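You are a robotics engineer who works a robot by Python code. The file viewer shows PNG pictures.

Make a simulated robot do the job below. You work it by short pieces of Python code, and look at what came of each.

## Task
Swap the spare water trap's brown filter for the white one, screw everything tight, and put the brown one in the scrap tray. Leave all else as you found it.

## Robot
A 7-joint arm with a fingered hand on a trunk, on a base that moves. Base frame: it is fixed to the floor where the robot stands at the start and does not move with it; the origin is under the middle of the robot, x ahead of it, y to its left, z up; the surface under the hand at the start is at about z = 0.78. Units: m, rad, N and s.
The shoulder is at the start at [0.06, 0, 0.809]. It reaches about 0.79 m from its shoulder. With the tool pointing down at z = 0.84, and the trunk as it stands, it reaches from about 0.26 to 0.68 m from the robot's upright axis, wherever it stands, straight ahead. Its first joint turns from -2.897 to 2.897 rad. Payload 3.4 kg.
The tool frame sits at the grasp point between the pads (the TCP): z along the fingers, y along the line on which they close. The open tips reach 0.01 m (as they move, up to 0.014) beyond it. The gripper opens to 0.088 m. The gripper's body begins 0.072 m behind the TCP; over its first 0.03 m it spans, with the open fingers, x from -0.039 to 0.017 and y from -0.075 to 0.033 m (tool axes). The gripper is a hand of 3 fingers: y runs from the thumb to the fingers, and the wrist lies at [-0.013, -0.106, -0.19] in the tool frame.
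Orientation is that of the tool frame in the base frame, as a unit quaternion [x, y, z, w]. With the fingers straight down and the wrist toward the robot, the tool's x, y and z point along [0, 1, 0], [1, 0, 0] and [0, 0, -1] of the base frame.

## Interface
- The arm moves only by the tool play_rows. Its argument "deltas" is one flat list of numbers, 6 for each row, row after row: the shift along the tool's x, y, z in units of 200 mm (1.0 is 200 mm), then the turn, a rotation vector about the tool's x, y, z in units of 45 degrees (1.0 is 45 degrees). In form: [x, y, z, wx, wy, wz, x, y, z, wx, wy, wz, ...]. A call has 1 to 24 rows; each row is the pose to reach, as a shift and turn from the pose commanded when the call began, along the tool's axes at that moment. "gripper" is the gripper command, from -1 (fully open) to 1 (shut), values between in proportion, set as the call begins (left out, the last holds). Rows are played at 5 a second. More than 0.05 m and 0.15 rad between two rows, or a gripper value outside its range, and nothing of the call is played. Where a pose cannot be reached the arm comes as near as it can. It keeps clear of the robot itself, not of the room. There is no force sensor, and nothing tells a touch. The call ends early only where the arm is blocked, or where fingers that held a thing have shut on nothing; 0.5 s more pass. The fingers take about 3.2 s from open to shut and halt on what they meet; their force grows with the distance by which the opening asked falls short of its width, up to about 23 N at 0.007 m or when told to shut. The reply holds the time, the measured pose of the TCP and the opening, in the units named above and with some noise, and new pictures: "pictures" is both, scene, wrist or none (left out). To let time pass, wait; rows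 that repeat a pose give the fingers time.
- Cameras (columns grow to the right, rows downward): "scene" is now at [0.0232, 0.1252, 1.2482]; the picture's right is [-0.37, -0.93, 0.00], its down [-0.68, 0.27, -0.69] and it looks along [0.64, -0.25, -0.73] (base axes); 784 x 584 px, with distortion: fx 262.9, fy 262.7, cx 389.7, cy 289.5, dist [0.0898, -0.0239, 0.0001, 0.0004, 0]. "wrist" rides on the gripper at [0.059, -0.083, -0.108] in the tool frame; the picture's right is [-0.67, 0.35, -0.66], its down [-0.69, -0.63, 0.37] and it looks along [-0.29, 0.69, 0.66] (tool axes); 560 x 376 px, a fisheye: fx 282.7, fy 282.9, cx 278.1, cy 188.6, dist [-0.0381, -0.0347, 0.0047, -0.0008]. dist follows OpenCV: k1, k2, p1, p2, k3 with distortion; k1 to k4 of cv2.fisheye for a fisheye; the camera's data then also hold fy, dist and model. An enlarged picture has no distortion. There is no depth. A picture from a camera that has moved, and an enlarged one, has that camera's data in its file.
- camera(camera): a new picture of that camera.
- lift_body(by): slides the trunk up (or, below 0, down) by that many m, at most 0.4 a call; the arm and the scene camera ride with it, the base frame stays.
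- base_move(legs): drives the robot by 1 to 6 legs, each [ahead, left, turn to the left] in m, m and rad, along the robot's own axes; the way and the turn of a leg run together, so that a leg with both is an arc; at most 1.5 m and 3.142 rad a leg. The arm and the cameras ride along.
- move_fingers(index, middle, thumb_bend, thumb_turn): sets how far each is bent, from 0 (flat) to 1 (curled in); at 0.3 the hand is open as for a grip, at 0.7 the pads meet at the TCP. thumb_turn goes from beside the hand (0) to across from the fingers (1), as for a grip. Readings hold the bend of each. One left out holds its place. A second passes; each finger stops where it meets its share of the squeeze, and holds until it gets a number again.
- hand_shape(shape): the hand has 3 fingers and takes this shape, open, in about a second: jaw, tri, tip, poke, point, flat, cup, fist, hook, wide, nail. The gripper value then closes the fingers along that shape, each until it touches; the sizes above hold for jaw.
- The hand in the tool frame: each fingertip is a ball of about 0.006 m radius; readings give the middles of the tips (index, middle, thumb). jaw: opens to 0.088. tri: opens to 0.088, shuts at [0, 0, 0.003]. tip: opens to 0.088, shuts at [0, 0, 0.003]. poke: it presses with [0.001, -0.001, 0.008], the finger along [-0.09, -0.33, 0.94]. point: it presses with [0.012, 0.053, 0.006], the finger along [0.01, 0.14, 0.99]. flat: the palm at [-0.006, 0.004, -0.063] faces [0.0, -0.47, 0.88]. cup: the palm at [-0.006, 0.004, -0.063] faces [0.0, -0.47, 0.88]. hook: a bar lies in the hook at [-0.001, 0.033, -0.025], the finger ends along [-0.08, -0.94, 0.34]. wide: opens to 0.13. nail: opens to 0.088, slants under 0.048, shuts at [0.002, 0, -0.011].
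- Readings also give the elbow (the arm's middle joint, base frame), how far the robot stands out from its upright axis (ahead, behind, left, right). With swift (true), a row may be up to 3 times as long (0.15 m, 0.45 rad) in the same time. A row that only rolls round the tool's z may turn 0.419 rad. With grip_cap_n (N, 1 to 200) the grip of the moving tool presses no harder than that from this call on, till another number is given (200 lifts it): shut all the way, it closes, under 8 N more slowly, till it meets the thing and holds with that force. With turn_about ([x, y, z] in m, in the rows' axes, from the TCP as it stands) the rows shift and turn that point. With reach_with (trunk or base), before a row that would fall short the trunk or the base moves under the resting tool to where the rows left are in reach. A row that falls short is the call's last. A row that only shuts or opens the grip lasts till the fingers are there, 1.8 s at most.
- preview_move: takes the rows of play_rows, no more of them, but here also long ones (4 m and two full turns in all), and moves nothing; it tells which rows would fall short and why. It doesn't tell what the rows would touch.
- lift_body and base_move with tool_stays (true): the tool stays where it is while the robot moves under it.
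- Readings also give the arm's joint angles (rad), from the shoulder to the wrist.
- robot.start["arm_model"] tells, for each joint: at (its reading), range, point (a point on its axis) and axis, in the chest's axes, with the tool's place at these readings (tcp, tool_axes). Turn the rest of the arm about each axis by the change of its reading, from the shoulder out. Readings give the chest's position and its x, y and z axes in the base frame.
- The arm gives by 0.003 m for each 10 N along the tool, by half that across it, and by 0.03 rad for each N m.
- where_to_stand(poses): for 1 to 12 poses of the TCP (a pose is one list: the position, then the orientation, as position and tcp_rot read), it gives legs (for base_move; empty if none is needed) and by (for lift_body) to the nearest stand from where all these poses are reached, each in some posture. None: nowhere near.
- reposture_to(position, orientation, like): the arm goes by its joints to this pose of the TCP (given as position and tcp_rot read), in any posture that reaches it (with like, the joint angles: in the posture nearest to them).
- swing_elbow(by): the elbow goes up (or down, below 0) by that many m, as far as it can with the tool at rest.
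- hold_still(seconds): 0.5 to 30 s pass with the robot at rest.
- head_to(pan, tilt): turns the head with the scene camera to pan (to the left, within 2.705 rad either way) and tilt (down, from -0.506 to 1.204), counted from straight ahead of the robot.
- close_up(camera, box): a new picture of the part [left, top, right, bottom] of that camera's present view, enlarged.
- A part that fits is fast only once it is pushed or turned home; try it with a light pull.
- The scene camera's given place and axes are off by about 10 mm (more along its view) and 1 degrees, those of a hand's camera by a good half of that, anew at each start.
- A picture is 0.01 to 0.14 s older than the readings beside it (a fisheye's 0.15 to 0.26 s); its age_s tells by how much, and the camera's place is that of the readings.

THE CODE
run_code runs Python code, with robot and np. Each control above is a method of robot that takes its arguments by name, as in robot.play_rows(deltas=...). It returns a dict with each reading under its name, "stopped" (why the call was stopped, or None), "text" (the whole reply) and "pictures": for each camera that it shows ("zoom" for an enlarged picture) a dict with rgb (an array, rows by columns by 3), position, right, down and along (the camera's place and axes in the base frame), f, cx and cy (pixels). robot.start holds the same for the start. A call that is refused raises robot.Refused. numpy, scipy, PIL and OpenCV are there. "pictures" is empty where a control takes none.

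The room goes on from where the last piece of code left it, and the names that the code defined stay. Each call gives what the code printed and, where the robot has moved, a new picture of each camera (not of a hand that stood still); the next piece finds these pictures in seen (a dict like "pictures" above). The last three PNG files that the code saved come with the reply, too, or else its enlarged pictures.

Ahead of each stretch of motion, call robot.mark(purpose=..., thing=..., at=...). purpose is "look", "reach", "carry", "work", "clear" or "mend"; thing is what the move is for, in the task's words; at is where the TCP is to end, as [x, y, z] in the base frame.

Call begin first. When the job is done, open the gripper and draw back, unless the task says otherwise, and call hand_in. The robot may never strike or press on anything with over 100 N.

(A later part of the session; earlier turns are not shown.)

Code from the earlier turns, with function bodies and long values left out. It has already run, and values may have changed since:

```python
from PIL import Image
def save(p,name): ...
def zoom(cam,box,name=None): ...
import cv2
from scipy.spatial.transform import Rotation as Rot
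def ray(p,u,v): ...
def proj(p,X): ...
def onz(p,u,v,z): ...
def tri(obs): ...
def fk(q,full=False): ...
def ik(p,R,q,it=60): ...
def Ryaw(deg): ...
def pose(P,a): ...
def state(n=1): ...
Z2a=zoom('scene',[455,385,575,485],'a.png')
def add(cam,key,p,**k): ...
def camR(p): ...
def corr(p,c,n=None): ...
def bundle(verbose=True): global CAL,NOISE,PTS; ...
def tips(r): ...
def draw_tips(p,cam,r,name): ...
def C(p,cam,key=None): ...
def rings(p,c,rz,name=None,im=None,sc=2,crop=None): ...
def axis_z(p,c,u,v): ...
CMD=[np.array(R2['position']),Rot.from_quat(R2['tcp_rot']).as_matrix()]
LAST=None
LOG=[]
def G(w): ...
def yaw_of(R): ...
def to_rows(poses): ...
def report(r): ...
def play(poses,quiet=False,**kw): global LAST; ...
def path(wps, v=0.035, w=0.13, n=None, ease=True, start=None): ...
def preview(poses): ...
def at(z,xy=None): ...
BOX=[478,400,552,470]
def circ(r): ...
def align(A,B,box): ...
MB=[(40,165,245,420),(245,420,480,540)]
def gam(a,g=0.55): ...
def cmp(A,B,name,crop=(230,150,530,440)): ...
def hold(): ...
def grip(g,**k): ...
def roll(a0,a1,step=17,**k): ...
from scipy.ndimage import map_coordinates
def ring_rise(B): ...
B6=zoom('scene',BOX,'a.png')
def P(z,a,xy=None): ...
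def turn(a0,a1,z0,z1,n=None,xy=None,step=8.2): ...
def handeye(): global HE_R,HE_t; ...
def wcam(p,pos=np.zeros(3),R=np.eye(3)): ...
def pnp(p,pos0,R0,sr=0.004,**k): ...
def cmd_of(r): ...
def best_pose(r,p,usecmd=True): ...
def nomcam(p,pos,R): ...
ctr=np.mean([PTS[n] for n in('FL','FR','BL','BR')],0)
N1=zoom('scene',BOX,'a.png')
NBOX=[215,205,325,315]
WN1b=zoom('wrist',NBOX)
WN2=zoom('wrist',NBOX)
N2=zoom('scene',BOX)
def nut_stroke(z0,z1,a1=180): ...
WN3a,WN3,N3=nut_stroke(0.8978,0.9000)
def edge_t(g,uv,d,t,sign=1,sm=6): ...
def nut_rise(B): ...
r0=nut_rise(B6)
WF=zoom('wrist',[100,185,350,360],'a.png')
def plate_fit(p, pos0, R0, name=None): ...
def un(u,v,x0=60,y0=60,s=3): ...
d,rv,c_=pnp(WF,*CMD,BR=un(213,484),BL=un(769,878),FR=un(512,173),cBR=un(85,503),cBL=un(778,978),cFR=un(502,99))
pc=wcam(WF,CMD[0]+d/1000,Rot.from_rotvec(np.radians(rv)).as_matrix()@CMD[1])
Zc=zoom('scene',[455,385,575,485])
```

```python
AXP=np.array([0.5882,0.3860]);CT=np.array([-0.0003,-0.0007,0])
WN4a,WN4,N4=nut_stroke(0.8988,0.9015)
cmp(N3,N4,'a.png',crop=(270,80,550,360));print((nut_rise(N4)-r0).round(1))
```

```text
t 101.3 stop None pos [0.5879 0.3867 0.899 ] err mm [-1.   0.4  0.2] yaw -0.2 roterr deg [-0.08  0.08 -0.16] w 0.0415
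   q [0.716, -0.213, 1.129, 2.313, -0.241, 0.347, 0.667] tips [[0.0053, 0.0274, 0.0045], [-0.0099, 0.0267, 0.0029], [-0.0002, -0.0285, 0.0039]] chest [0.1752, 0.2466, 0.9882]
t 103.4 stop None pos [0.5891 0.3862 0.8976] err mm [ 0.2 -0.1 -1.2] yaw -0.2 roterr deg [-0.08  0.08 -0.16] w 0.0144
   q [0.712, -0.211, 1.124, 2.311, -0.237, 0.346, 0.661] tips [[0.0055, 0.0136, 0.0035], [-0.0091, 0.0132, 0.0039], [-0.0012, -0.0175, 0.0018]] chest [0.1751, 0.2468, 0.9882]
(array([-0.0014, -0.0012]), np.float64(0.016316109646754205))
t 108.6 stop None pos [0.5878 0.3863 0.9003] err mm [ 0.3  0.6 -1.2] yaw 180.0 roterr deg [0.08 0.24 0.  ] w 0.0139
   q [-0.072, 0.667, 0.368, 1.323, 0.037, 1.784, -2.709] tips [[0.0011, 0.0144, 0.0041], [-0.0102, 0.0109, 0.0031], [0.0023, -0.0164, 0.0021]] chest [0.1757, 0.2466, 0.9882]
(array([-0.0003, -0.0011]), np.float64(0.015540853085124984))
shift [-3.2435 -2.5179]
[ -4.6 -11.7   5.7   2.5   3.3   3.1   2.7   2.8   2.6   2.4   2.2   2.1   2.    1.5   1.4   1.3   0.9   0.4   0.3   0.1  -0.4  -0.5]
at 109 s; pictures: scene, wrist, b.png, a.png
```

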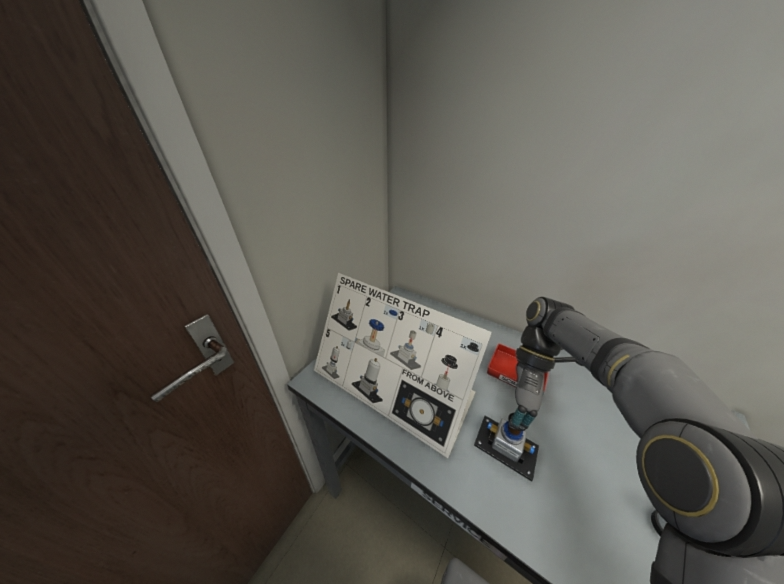

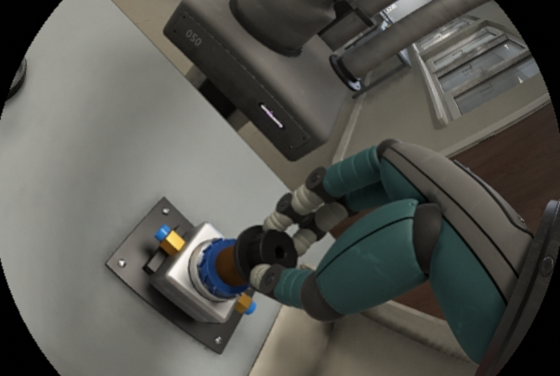

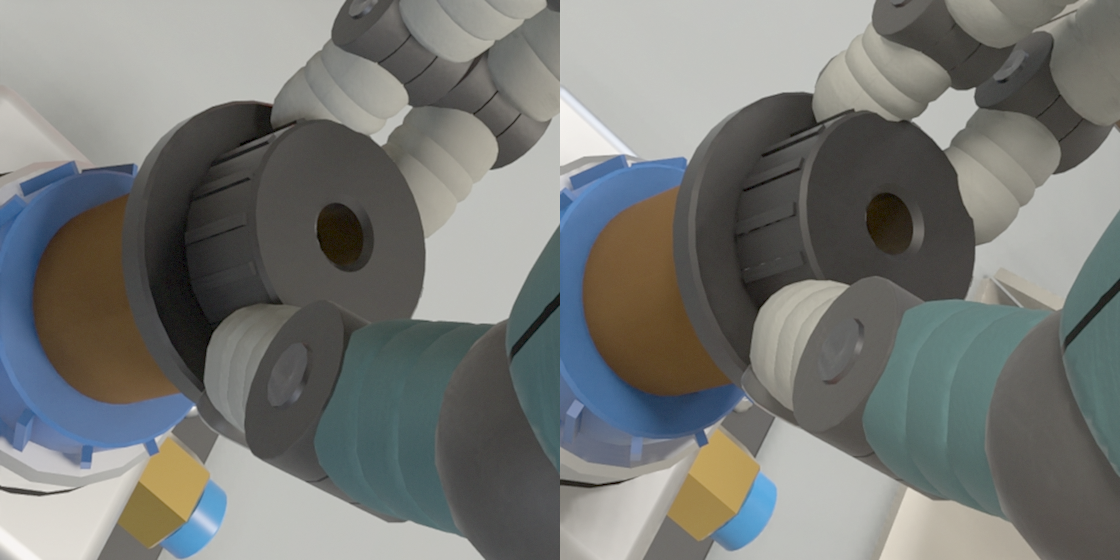

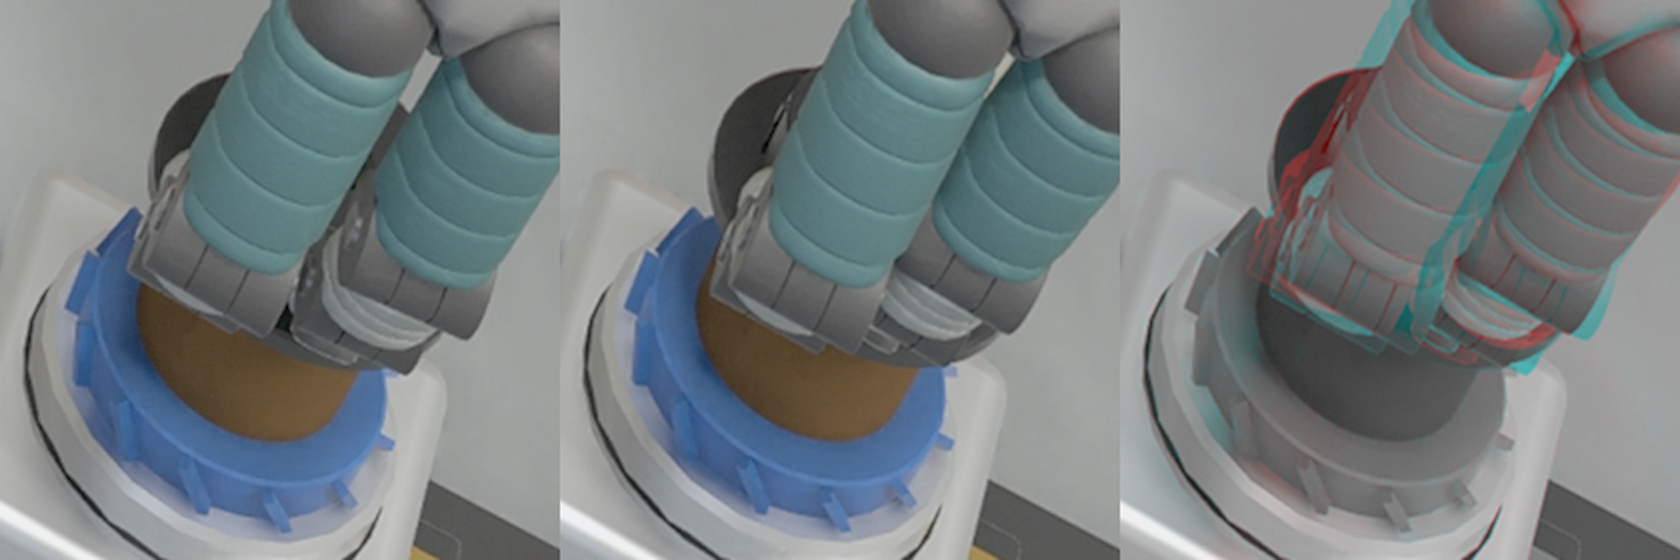

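```python
WN5a,WN5,N5=nut_stroke(0.8995,0.9020)
cmp(N4,N5,'a.png',crop=(270,80,550,360));print((nut_rise(N5)-r0).round(1))
```

```text
t 113.2 stop None pos [0.589  0.3859 0.8993] err mm [ 0.1 -0.4 -0.2] yaw -0.2 roterr deg [-0.16  0.16 -0.16] w 0.0428
   q [0.747, -0.237, 1.152, 2.311, -0.159, 0.349, 0.595] tips [[0.0047, 0.0274, 0.0037], [-0.0084, 0.0274, 0.0035], [0.0013, -0.0279, 0.0021]] chest [0.1751, 0.2467, 0.9882]
t 115.2 stop None pos [0.5886 0.3862 0.8992] err mm [-0.3 -0.1 -0.3] yaw -0.2 roterr deg [-0.16  0.16 -0.16] w 0.0183
   q [0.747, -0.237, 1.152, 2.311, -0.157, 0.349, 0.595] tips [[0.0051, 0.0152, 0.0026], [-0.0104, 0.0132, 0.0032], [0.0, -0.0161, 0.0016]] chest [0.1751, 0.2467, 0.9882]
(array([-0.0008,  0.0001]), np.float64(0.016222143963290893))
t 120.2 stop None pos [0.5879 0.3854 0.9008] err mm [ 0.4 -0.3 -1.2] yaw 180.0 roterr deg [0.24 0.24 0.  ] w 0.0166
   q [-0.049, 0.674, 0.401, 1.319, 0.021, 1.787, -2.698] tips [[0.0042, 0.0142, 0.0026], [-0.0091, 0.0144, 0.0034], [-0.0002, -0.015, 0.0027]] chest [0.1753, 0.247, 0.9874]
(array([-0.0027,  0.0003]), np.float64(0.015498818193704744))
shift [0.4981 0.8399]
[-13.4   3.2   3.4   5.    4.3   4.3   3.5   3.7   3.9   3.3   2.9   3.    2.6   1.9   2.1   1.6   1.    0.7   0.2  -0.3  -0.6  -0.8]
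at 120 s; pictures: scene, wrist, b.png, a.png
```

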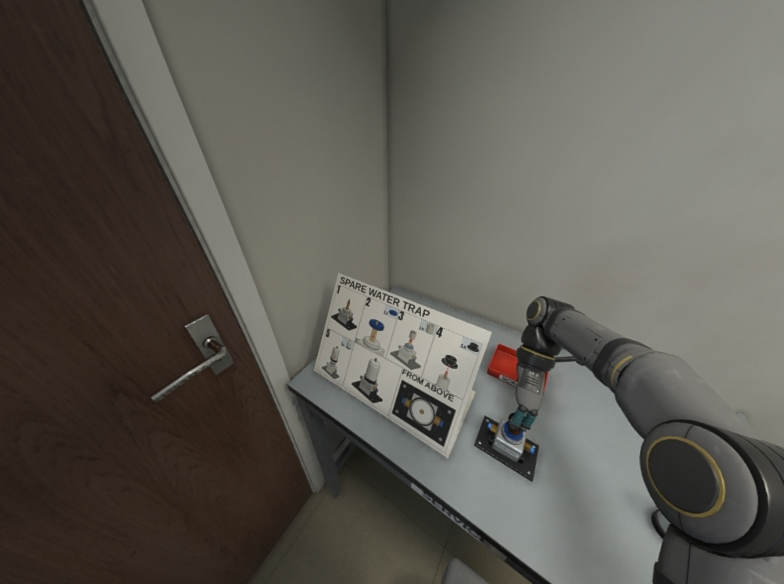

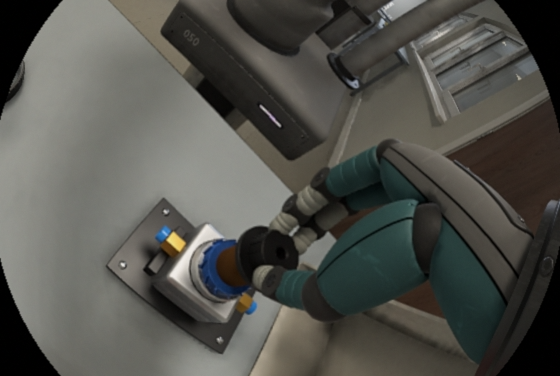

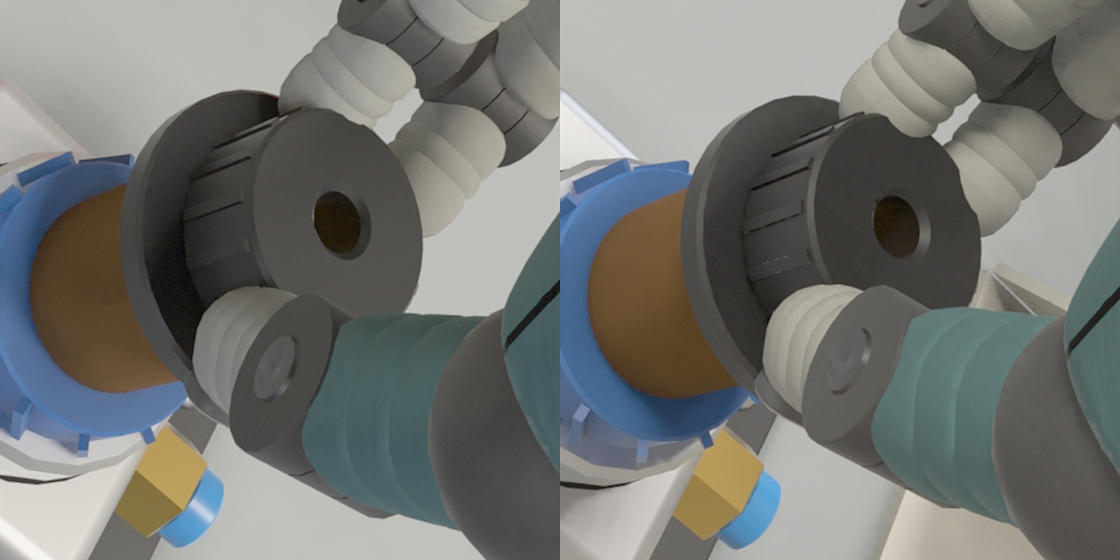

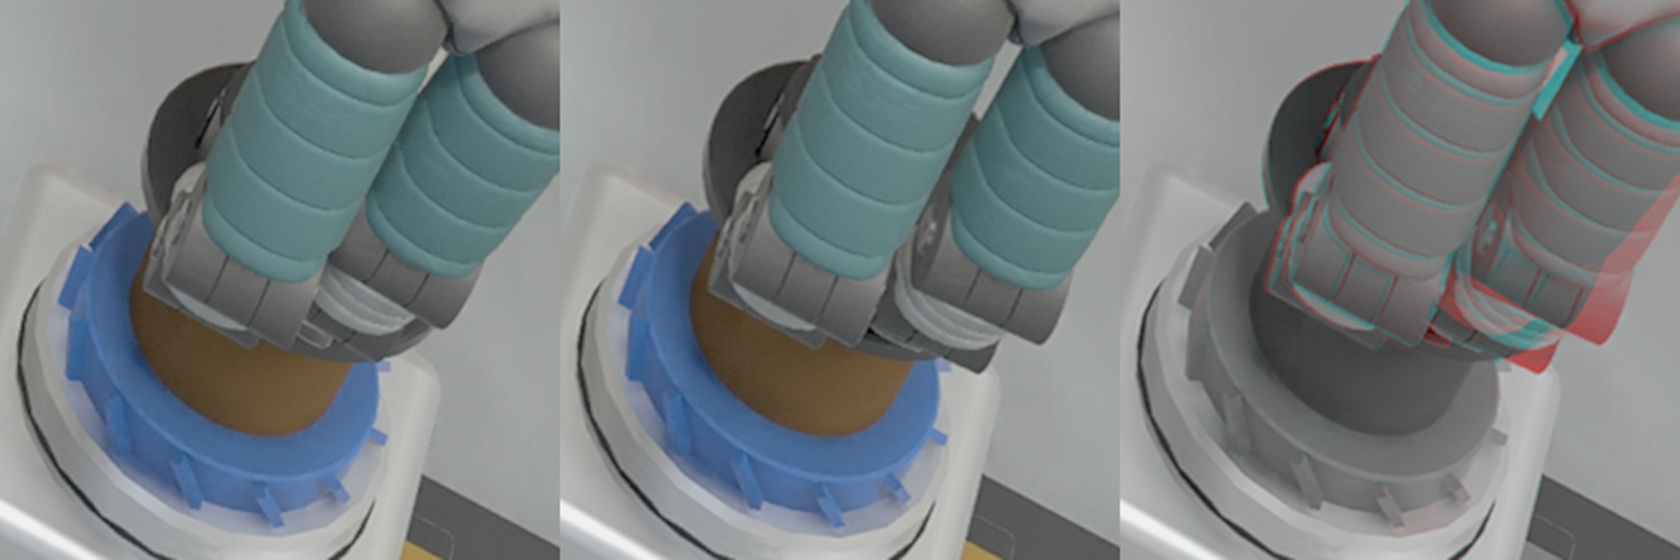

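```python
WN6a,WN6,N6=nut_stroke(0.8996,0.9026,a1=90)
cmp(N5,N6,'a.png',crop=(270,80,550,360));print((nut_rise(N6)-r0).round(1))
```

```text
t 124.5 stop None pos [0.5892 0.387  0.899 ] err mm [ 0.3  0.7 -0.6] yaw -0.2 roterr deg [-0.16  0.16 -0.16] w 0.0417
   q [0.815, -0.267, 1.208, 2.307, -0.059, 0.344, 0.506] tips [[0.005, 0.0264, 0.0034], [-0.0098, 0.0266, 0.0032], [0.0002, -0.0273, 0.0025]] chest [0.1746, 0.2478, 0.9875]
t 126.6 stop None pos [0.59   0.3869 0.9   ] err mm [1.1 0.6 0.4] yaw -0.2 roterr deg [-0.08  0.24 -0.16] w 0.0166
   q [0.815, -0.265, 1.208, 2.306, -0.058, 0.346, 0.504] tips [[0.004, 0.0129, 0.0033], [-0.009, 0.0118, 0.002], [0.0003, -0.0164, 0.0024]] chest [0.1747, 0.248, 0.9875]
(array([-0.0013, -0.0013]), np.float64(0.01518056516456553))
t 129.5 stop None pos [0.5873 0.3856 0.901 ] err mm [-0.6 -1.1 -1.6] yaw 89.7 roterr deg [ 0.11  0.23 -0.34] w 0.0134
   q [0.164, 0.227, 0.279, 1.943, 0.698, 1.026, -1.847] tips [[0.0084, 0.0119, 0.0035], [-0.0095, 0.0124, 0.0024], [0.0004, -0.0152, 0.0012]] chest [0.1751, 0.2479, 0.9875]
(array([-0.0009, -0.0001]), np.float64(0.015167281341738245))
shift [-0.812  -0.2059]
[  1.7  -1.1  -2.5  -0.1   1.5   0.2  -3.5  -8.9  -8.   -5.8  -6.9  -9.6 -10.2 -10.8  -3.1  -1.9  -9.9  -8.3   3.1   8.6  -1.6  -5.8]
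at 130 s; pictures: scene, wrist, b.png, a.png
```

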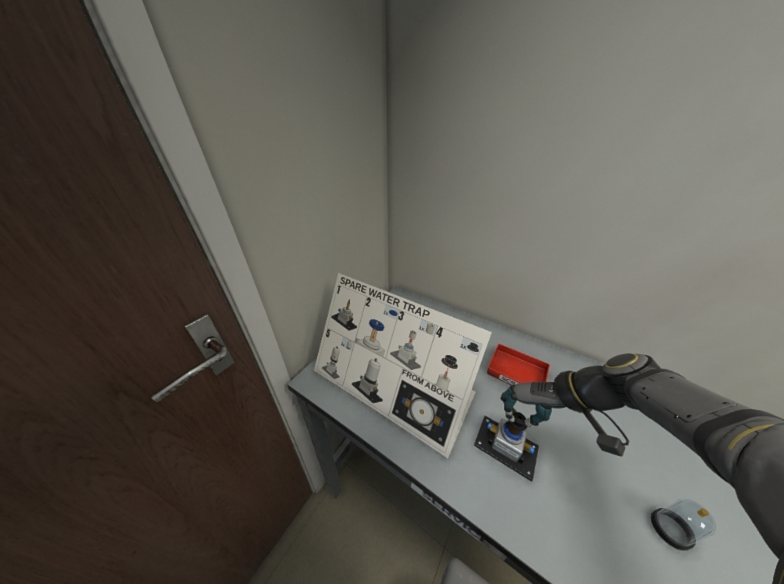

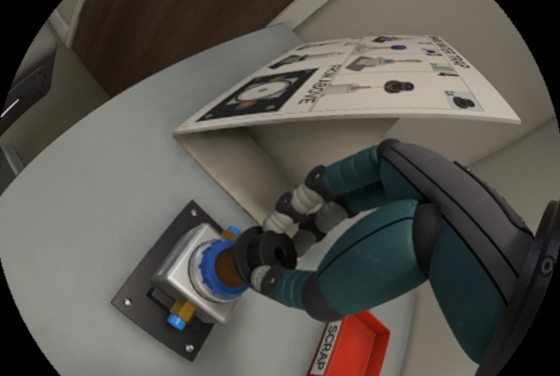

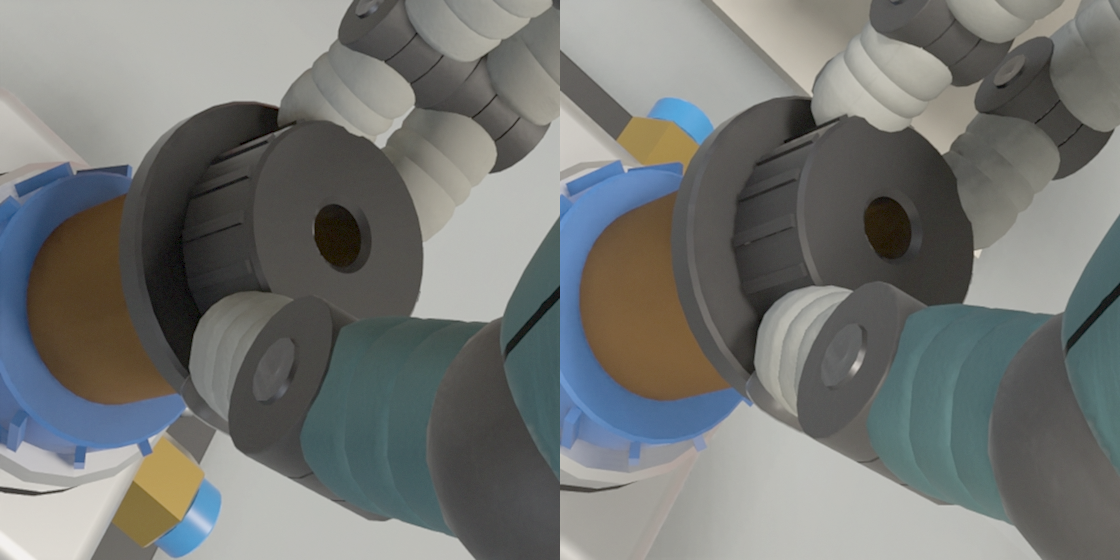

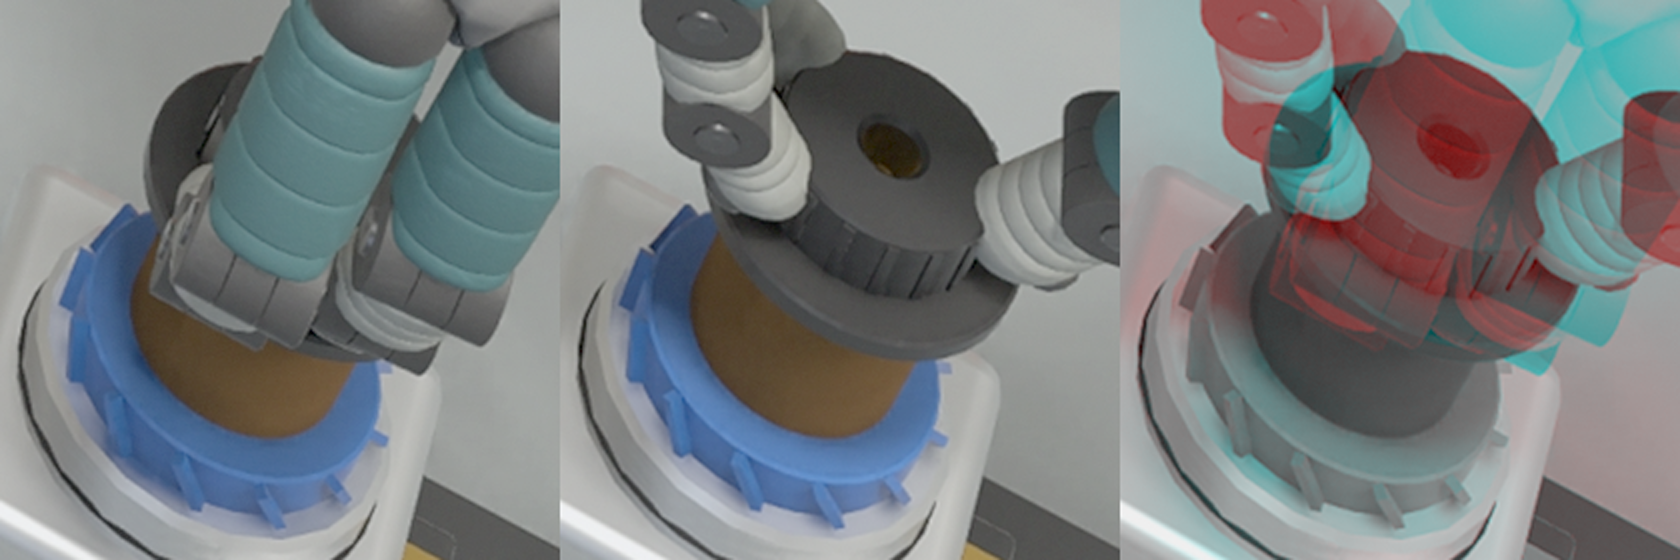

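```python
r=play(turn(90,180,0.9026,0.9028),pictures='both');print(circ(r))
WN7=zoom('wrist',NBOX);N7=zoom('scene',BOX)
Image.fromarray(gam(np.hstack([WN6['rgb'],WN7['rgb']]))).save('b.png')
cmp(N5,N7,'a.png',crop=(270,80,550,360));print((nut_rise(N7)-r0).round(1))
```

```text
t 132.5 stop None pos [0.5875 0.3834 0.9013] err mm [ 0.  -2.3 -1.5] yaw 180.2 roterr deg [0.   0.49 0.16] w 0.0133
   q [-0.019, 0.682, 0.447, 1.319, -0.005, 1.791, -2.684] tips [[0.0041, 0.0124, 0.003], [-0.0097, 0.014, 0.0042], [-0.0051, -0.0156, 0.0022]] chest [0.175, 0.2473, 0.9875]
(array([-0.0044, -0.0003]), np.float64(0.015288607392008846))
shift [-3.2795 -1.124 ]
[ 4.8  5.2  5.3  4.5  5.4  5.3  4.8  5.1  4.7  4.3  4.3  3.8  3.6  3.2  2.7  2.5  1.8  1.5  1.1  0.5  0.  -0.1]
at 133 s; pictures: scene, wrist, b.png, a.png
```

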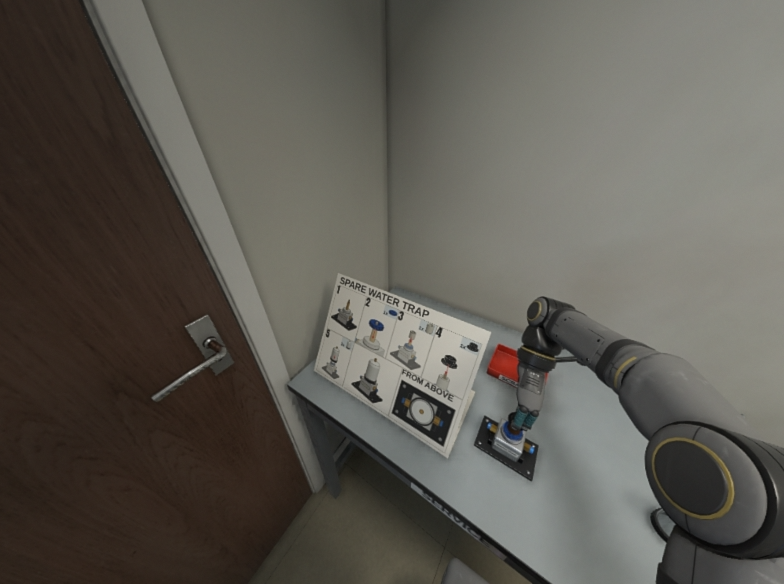

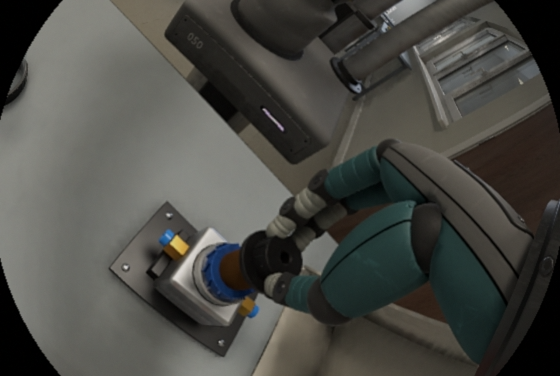

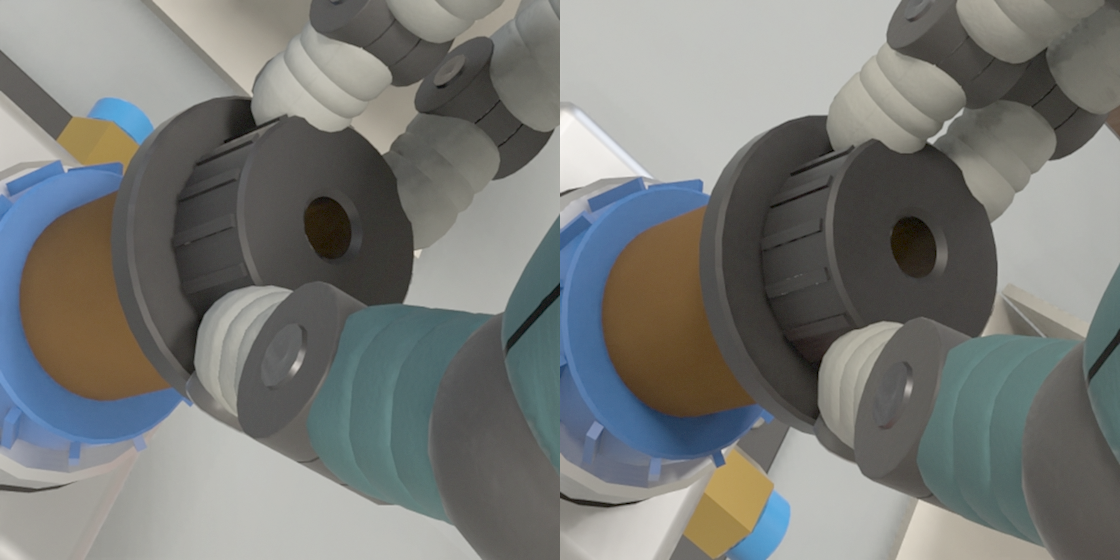

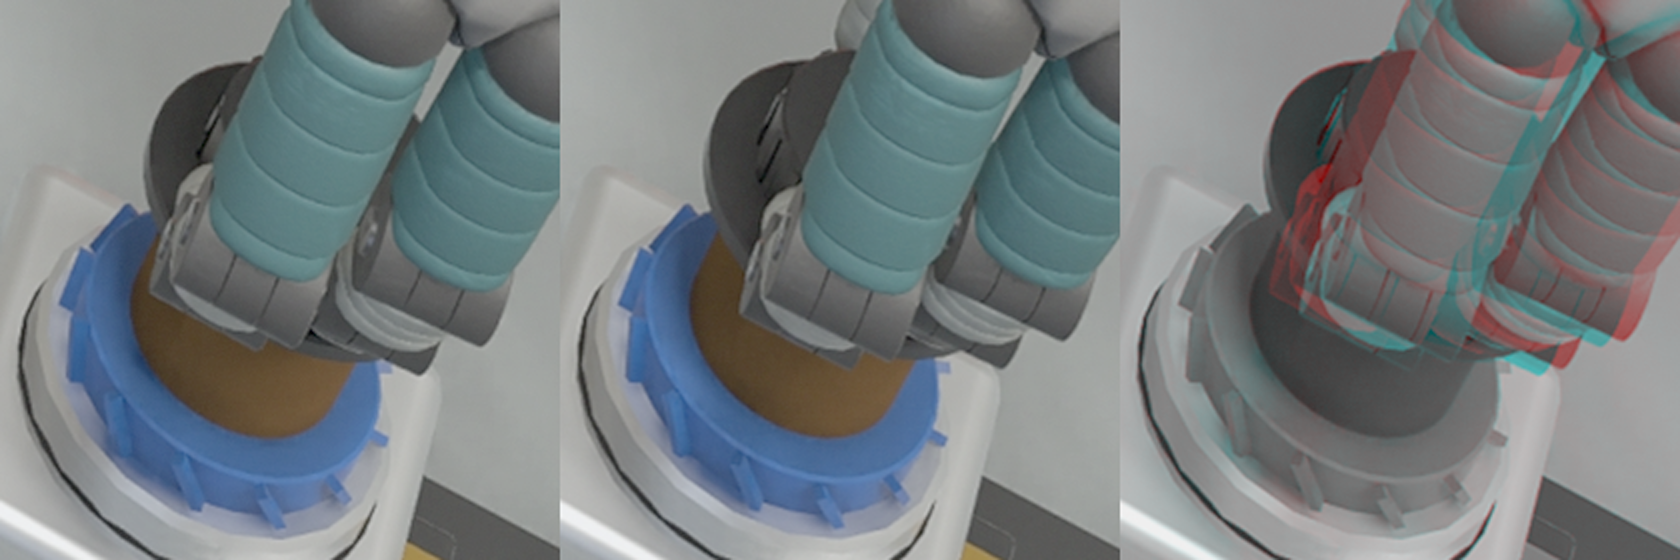

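```python
def nut_stroke(z0,z1,a1=180,cap=11):
    grip(G(0.042),quiet=True)
    play(turn(yaw_of(CMD[1]),0,CMD[0][2],z0,step=17))
    r=grip(1.0,grip_cap_n=cap);print(circ(r));a=zoom('wrist',NBOX)
    r=play(turn(0,a1,z0,z1),pictures='both');print(circ(r));b=zoom('wrist',NBOX)
    Image.fromarray(gam(np.hstack([a['rgb'],b['rgb']]))).save('b.png')
    return a,b,zoom('scene',BOX)
WN8a,WN8,N8=nut_stroke(0.9000,0.9028)
cmp(N7,N8,'a.png',crop=(270,80,550,360));print((nut_rise(N8)-r0).round(1))
```

```text
t 137.2 stop None pos [0.5893 0.386  0.8991] err mm [ 0.4 -0.3 -0.9] yaw -0.2 roterr deg [-0.08  0.08 -0.24] w 0.0422
   q [0.841, -0.286, 1.225, 2.309, 0.005, 0.337, 0.45] tips [[0.0046, 0.0265, 0.0041], [-0.0083, 0.0272, 0.0029], [-0.0015, -0.0282, 0.0024]] chest [0.1746, 0.2478, 0.9876]
t 139.1 stop None pos [0.5901 0.3861 0.8999] err mm [ 1.2 -0.2 -0.1] yaw -0.2 roterr deg [ 0.08 -0.08 -0.16] w 0.0156
   q [0.838, -0.286, 1.223, 2.309, 0.007, 0.335, 0.449] tips [[0.0051, 0.0132, 0.0036], [-0.0099, 0.0115, 0.0025], [-0.0001, -0.0178, 0.0028]] chest [0.1746, 0.248, 0.9877]
(array([-0.0008, -0.0017]), np.float64(0.016069319778893976))
t 144.5 stop None pos [0.5879 0.3862 0.9021] err mm [ 0.4  0.5 -0.7] yaw 180.2 roterr deg [0.   0.32 0.16] w 0.0138
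   q [-0.012, 0.684, 0.464, 1.319, -0.009, 1.789, -2.672] tips [[0.0058, 0.0133, 0.0042], [-0.0087, 0.0117, 0.0037], [0.0011, -0.0167, 0.0034]] chest [0.1749, 0.2481, 0.9876]
(array([ 0.0001, -0.0012]), np.float64(0.01556626932063359))
shift [3.0684 1.1266]
[ -5.5  -6.7 -12.9   6.3   6.3   5.9   5.8   5.7   5.1   5.    4.4   4.    3.8   2.8   2.7   2.5   1.5   0.9   0.5  -0.1  -0.8  -1.1]
at 145 s; pictures: scene, wrist, b.png, a.png
```

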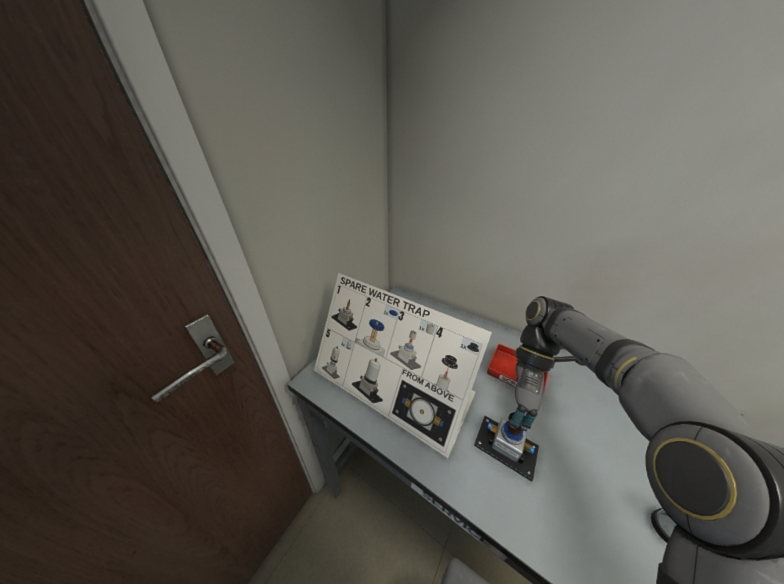

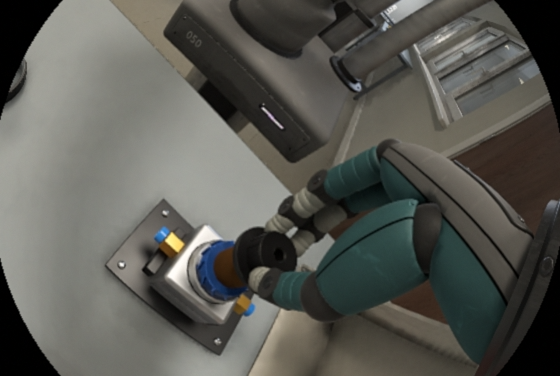

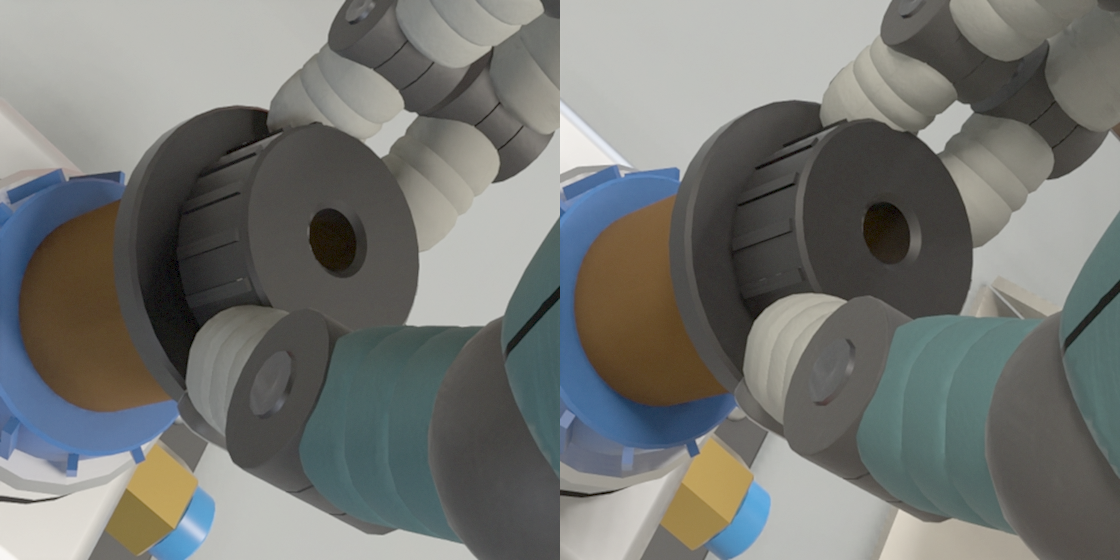

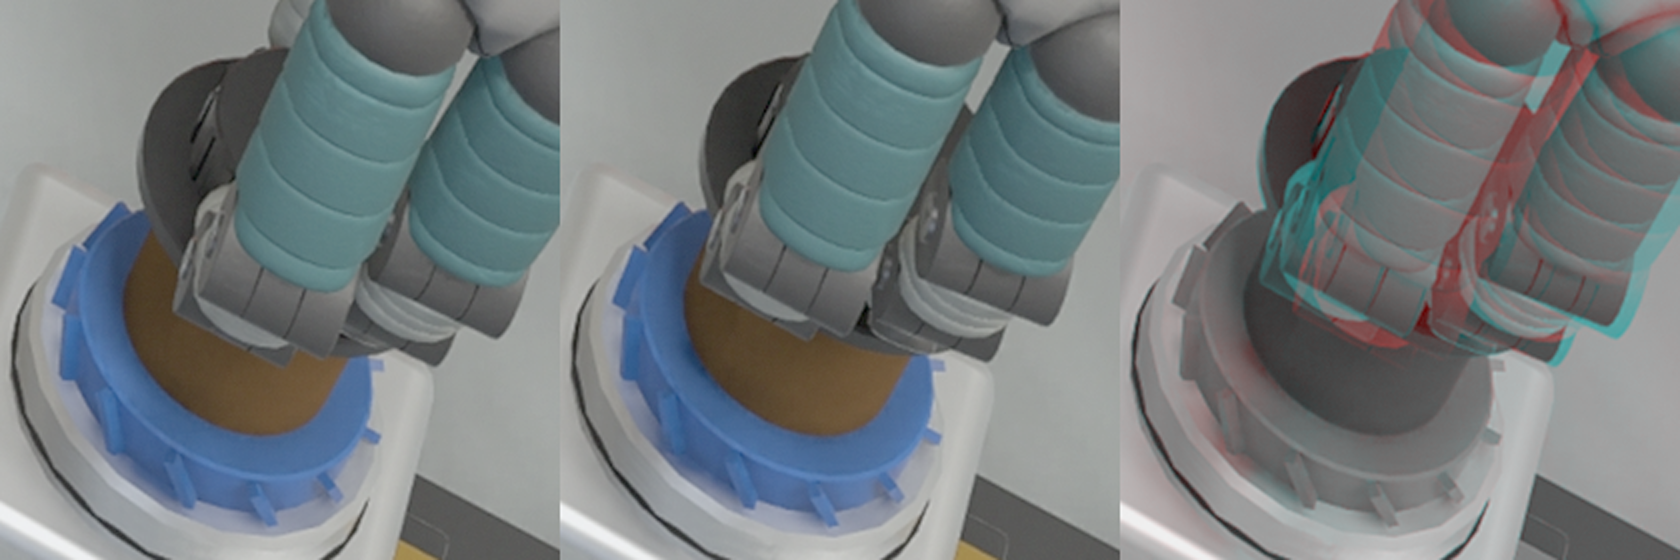

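```python
WN9a,WN9,N9=nut_stroke(0.9003,0.9033,a1=90)
cmp(N6,N9,'a.png',crop=(270,80,550,360))
print(proj(C(B6,'s','s10'),[at(0.899,ctr),at(0.909,ctr)]))
```

```text
t 149.1 stop None pos [0.5904 0.3864 0.8996] err mm [ 1.5  0.1 -0.7] yaw 0.0 roterr deg [-0.08 -0.08  0.  ] w 0.0422
   q [0.869, -0.325, 1.241, 2.309, 0.124, 0.344, 0.344] tips [[0.0057, 0.0271, 0.0025], [-0.0095, 0.0264, 0.0028], [0.0001, -0.0267, 0.0025]] chest [0.1745, 0.2478, 0.9871]
t 150.8 stop None pos [0.5878 0.3859 0.9002] err mm [-1.1 -0.4 -0.1] yaw 0.0 roterr deg [-0.08 -0.08  0.  ] w 0.0173
   q [0.867, -0.326, 1.239, 2.311, 0.126, 0.344, 0.342] tips [[0.005, 0.0141, 0.0028], [-0.0089, 0.0128, 0.0024], [0.0001, -0.0162, 0.0021]] chest [0.1744, 0.2479, 0.9871]
(array([-0.0006, -0.0005]), np.float64(0.01568379433261733))
t 153.8 stop None pos [0.5888 0.3869 0.9004] err mm [ 0.9  0.2 -2.9] yaw 89.9 roterr deg [ 0.11 -0.   -0.11] w 0.0167
   q [0.227, 0.23, 0.349, 1.939, 0.675, 1.023, -1.833] tips [[0.006, 0.0153, 0.0028], [-0.0097, 0.0123, 0.0037], [0.0007, -0.016, 0.0021]] chest [0.1751, 0.2478, 0.9871]
(array([0.0008, 0.0001]), np.float64(0.01608696274648248))
shift [ 0.0573 -0.4903]
[[429.8816 157.9597]
 [441.2597 135.9473]]
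at 154 s; pictures: scene, wrist, b.png, a.png
```

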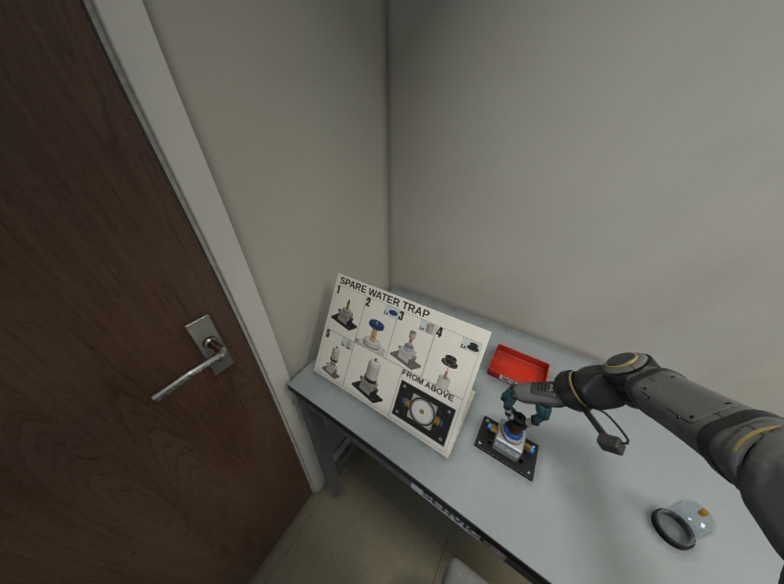

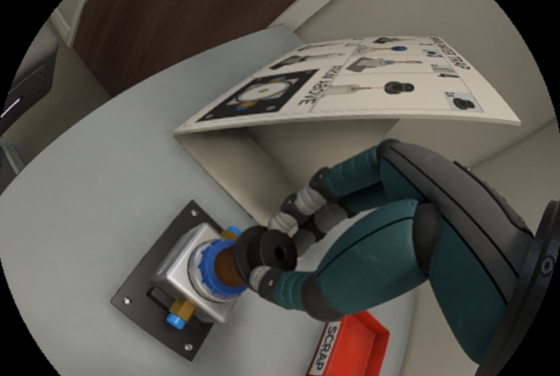

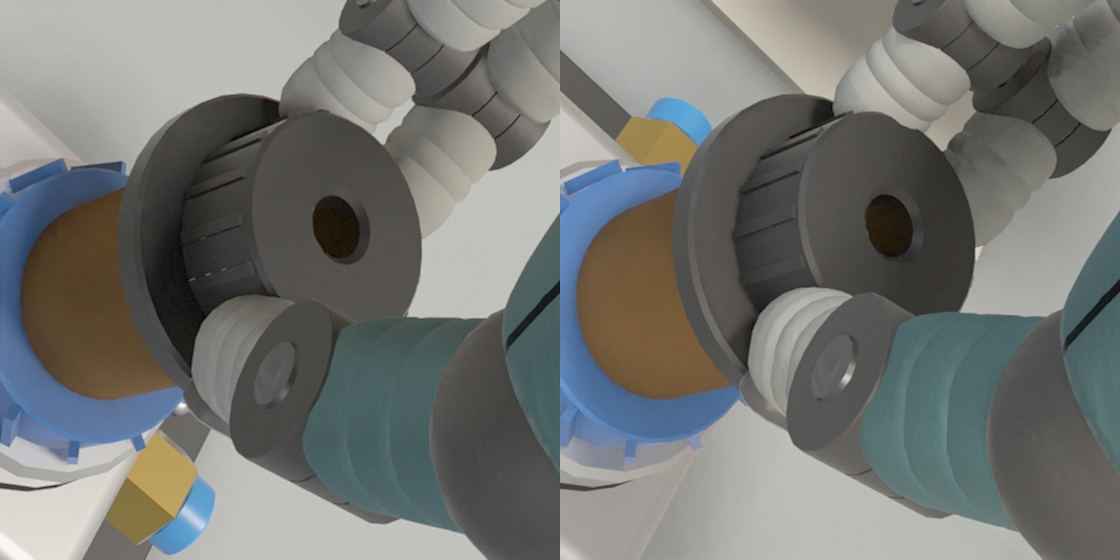

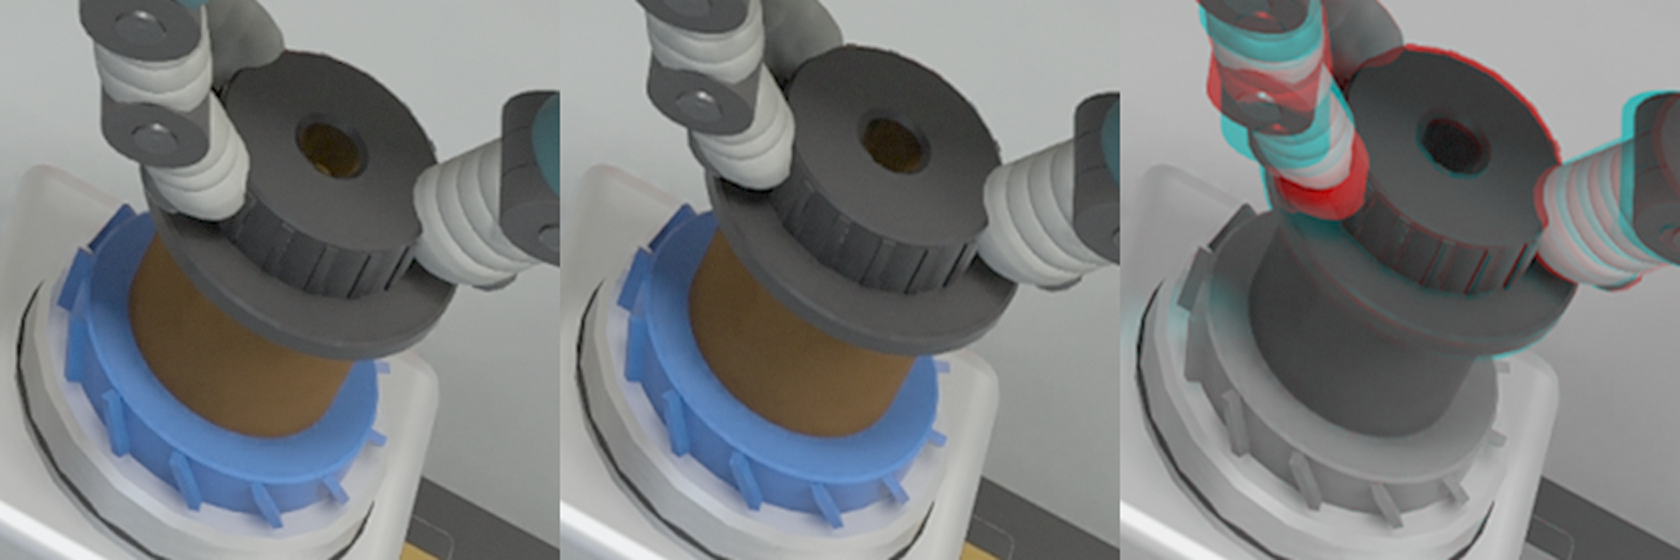

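```python
def nr(B): return float(np.median((nut_rise(B)-r0)[6:11]))
print([round(nr(B),2) for B in (N2,N3,N4,N5,N7,N8)])
r=play(turn(90,180,0.9033,0.9035),pictures='both')
Na=zoom('scene',BOX);prev=nr(N8);cur=nr(Na);print(cur);turns=3.5
if cur-prev<1.6:
    prev=cur;Np=Na
    a,b,Na=nut_stroke(0.9008,0.9040);cur=nr(Na);turns+=0.5;print(turns,cur)
    cmp(Np,Na,'a.png',crop=(270,80,550,360))
else: cmp(N8,Na,'a.png',crop=(270,80,550,360))
```

```text
[0.4, 1.3, 2.6, 3.5, 4.7, 5.1]
t 156.6 stop None pos [0.5875 0.3853 0.901 ] err mm [ 0.  -0.4 -2.5] yaw 179.7 roterr deg [ 0.08  0.08 -0.32] w 0.0157
   q [0.019, 0.689, 0.508, 1.323, -0.026, 1.784, -2.651] tips [[0.0063, 0.0152, 0.0045], [-0.0085, 0.0138, 0.0031], [0.0012, -0.0157, 0.0025]] chest [0.1762, 0.2479, 0.987]
6.399999999999977
t 161.1 stop None pos [0.5884 0.3843 0.8991] err mm [-0.5 -2.  -1.7] yaw -0.2 roterr deg [-0.24 -0.08 -0.16] w 0.0415
   q [0.843, -0.304, 1.225, 2.314, 0.042, 0.337, 0.421] tips [[0.005, 0.0272, 0.0037], [-0.0102, 0.0268, 0.0033], [-0.0003, -0.0281, 0.0025]] chest [0.1748, 0.2465, 0.9879]
t 162.5 stop None pos [0.5896 0.3844 0.8995] err mm [ 0.7 -1.9 -1.3] yaw -0.2 roterr deg [-0.24 -0.24 -0.16] w 0.0197
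   q [0.843, -0.305, 1.223, 2.314, 0.042, 0.335, 0.419] tips [[0.0048, 0.0157, 0.0036], [-0.0092, 0.0164, 0.0033], [0.0013, -0.0174, 0.0026]] chest [0.175, 0.2464, 0.9879]
(array([-0.003 , -0.0002]), np.float64(0.017723862705431383))
t 167.6 stop None pos [0.588  0.3857 0.9031] err mm [ 0.5  0.  -0.9] yaw 179.8 roterr deg [-0.08  0.24 -0.16] w 0.0175
   q [0.031, 0.696, 0.531, 1.316, -0.038, 1.794, -2.642] tips [[0.0048, 0.0157, 0.0036], [-0.0089, 0.0137, 0.0029], [0.0009, -0.0157, 0.0024]] chest [0.1755, 0.2482, 0.9884]
(array([0.    , 0.0003]), np.float64(0.01607112861219957))
4.0 9.09999999999997
shift [-1.0058 -0.2988]
at 168 s; pictures: scene, wrist, b.png, a.png
```

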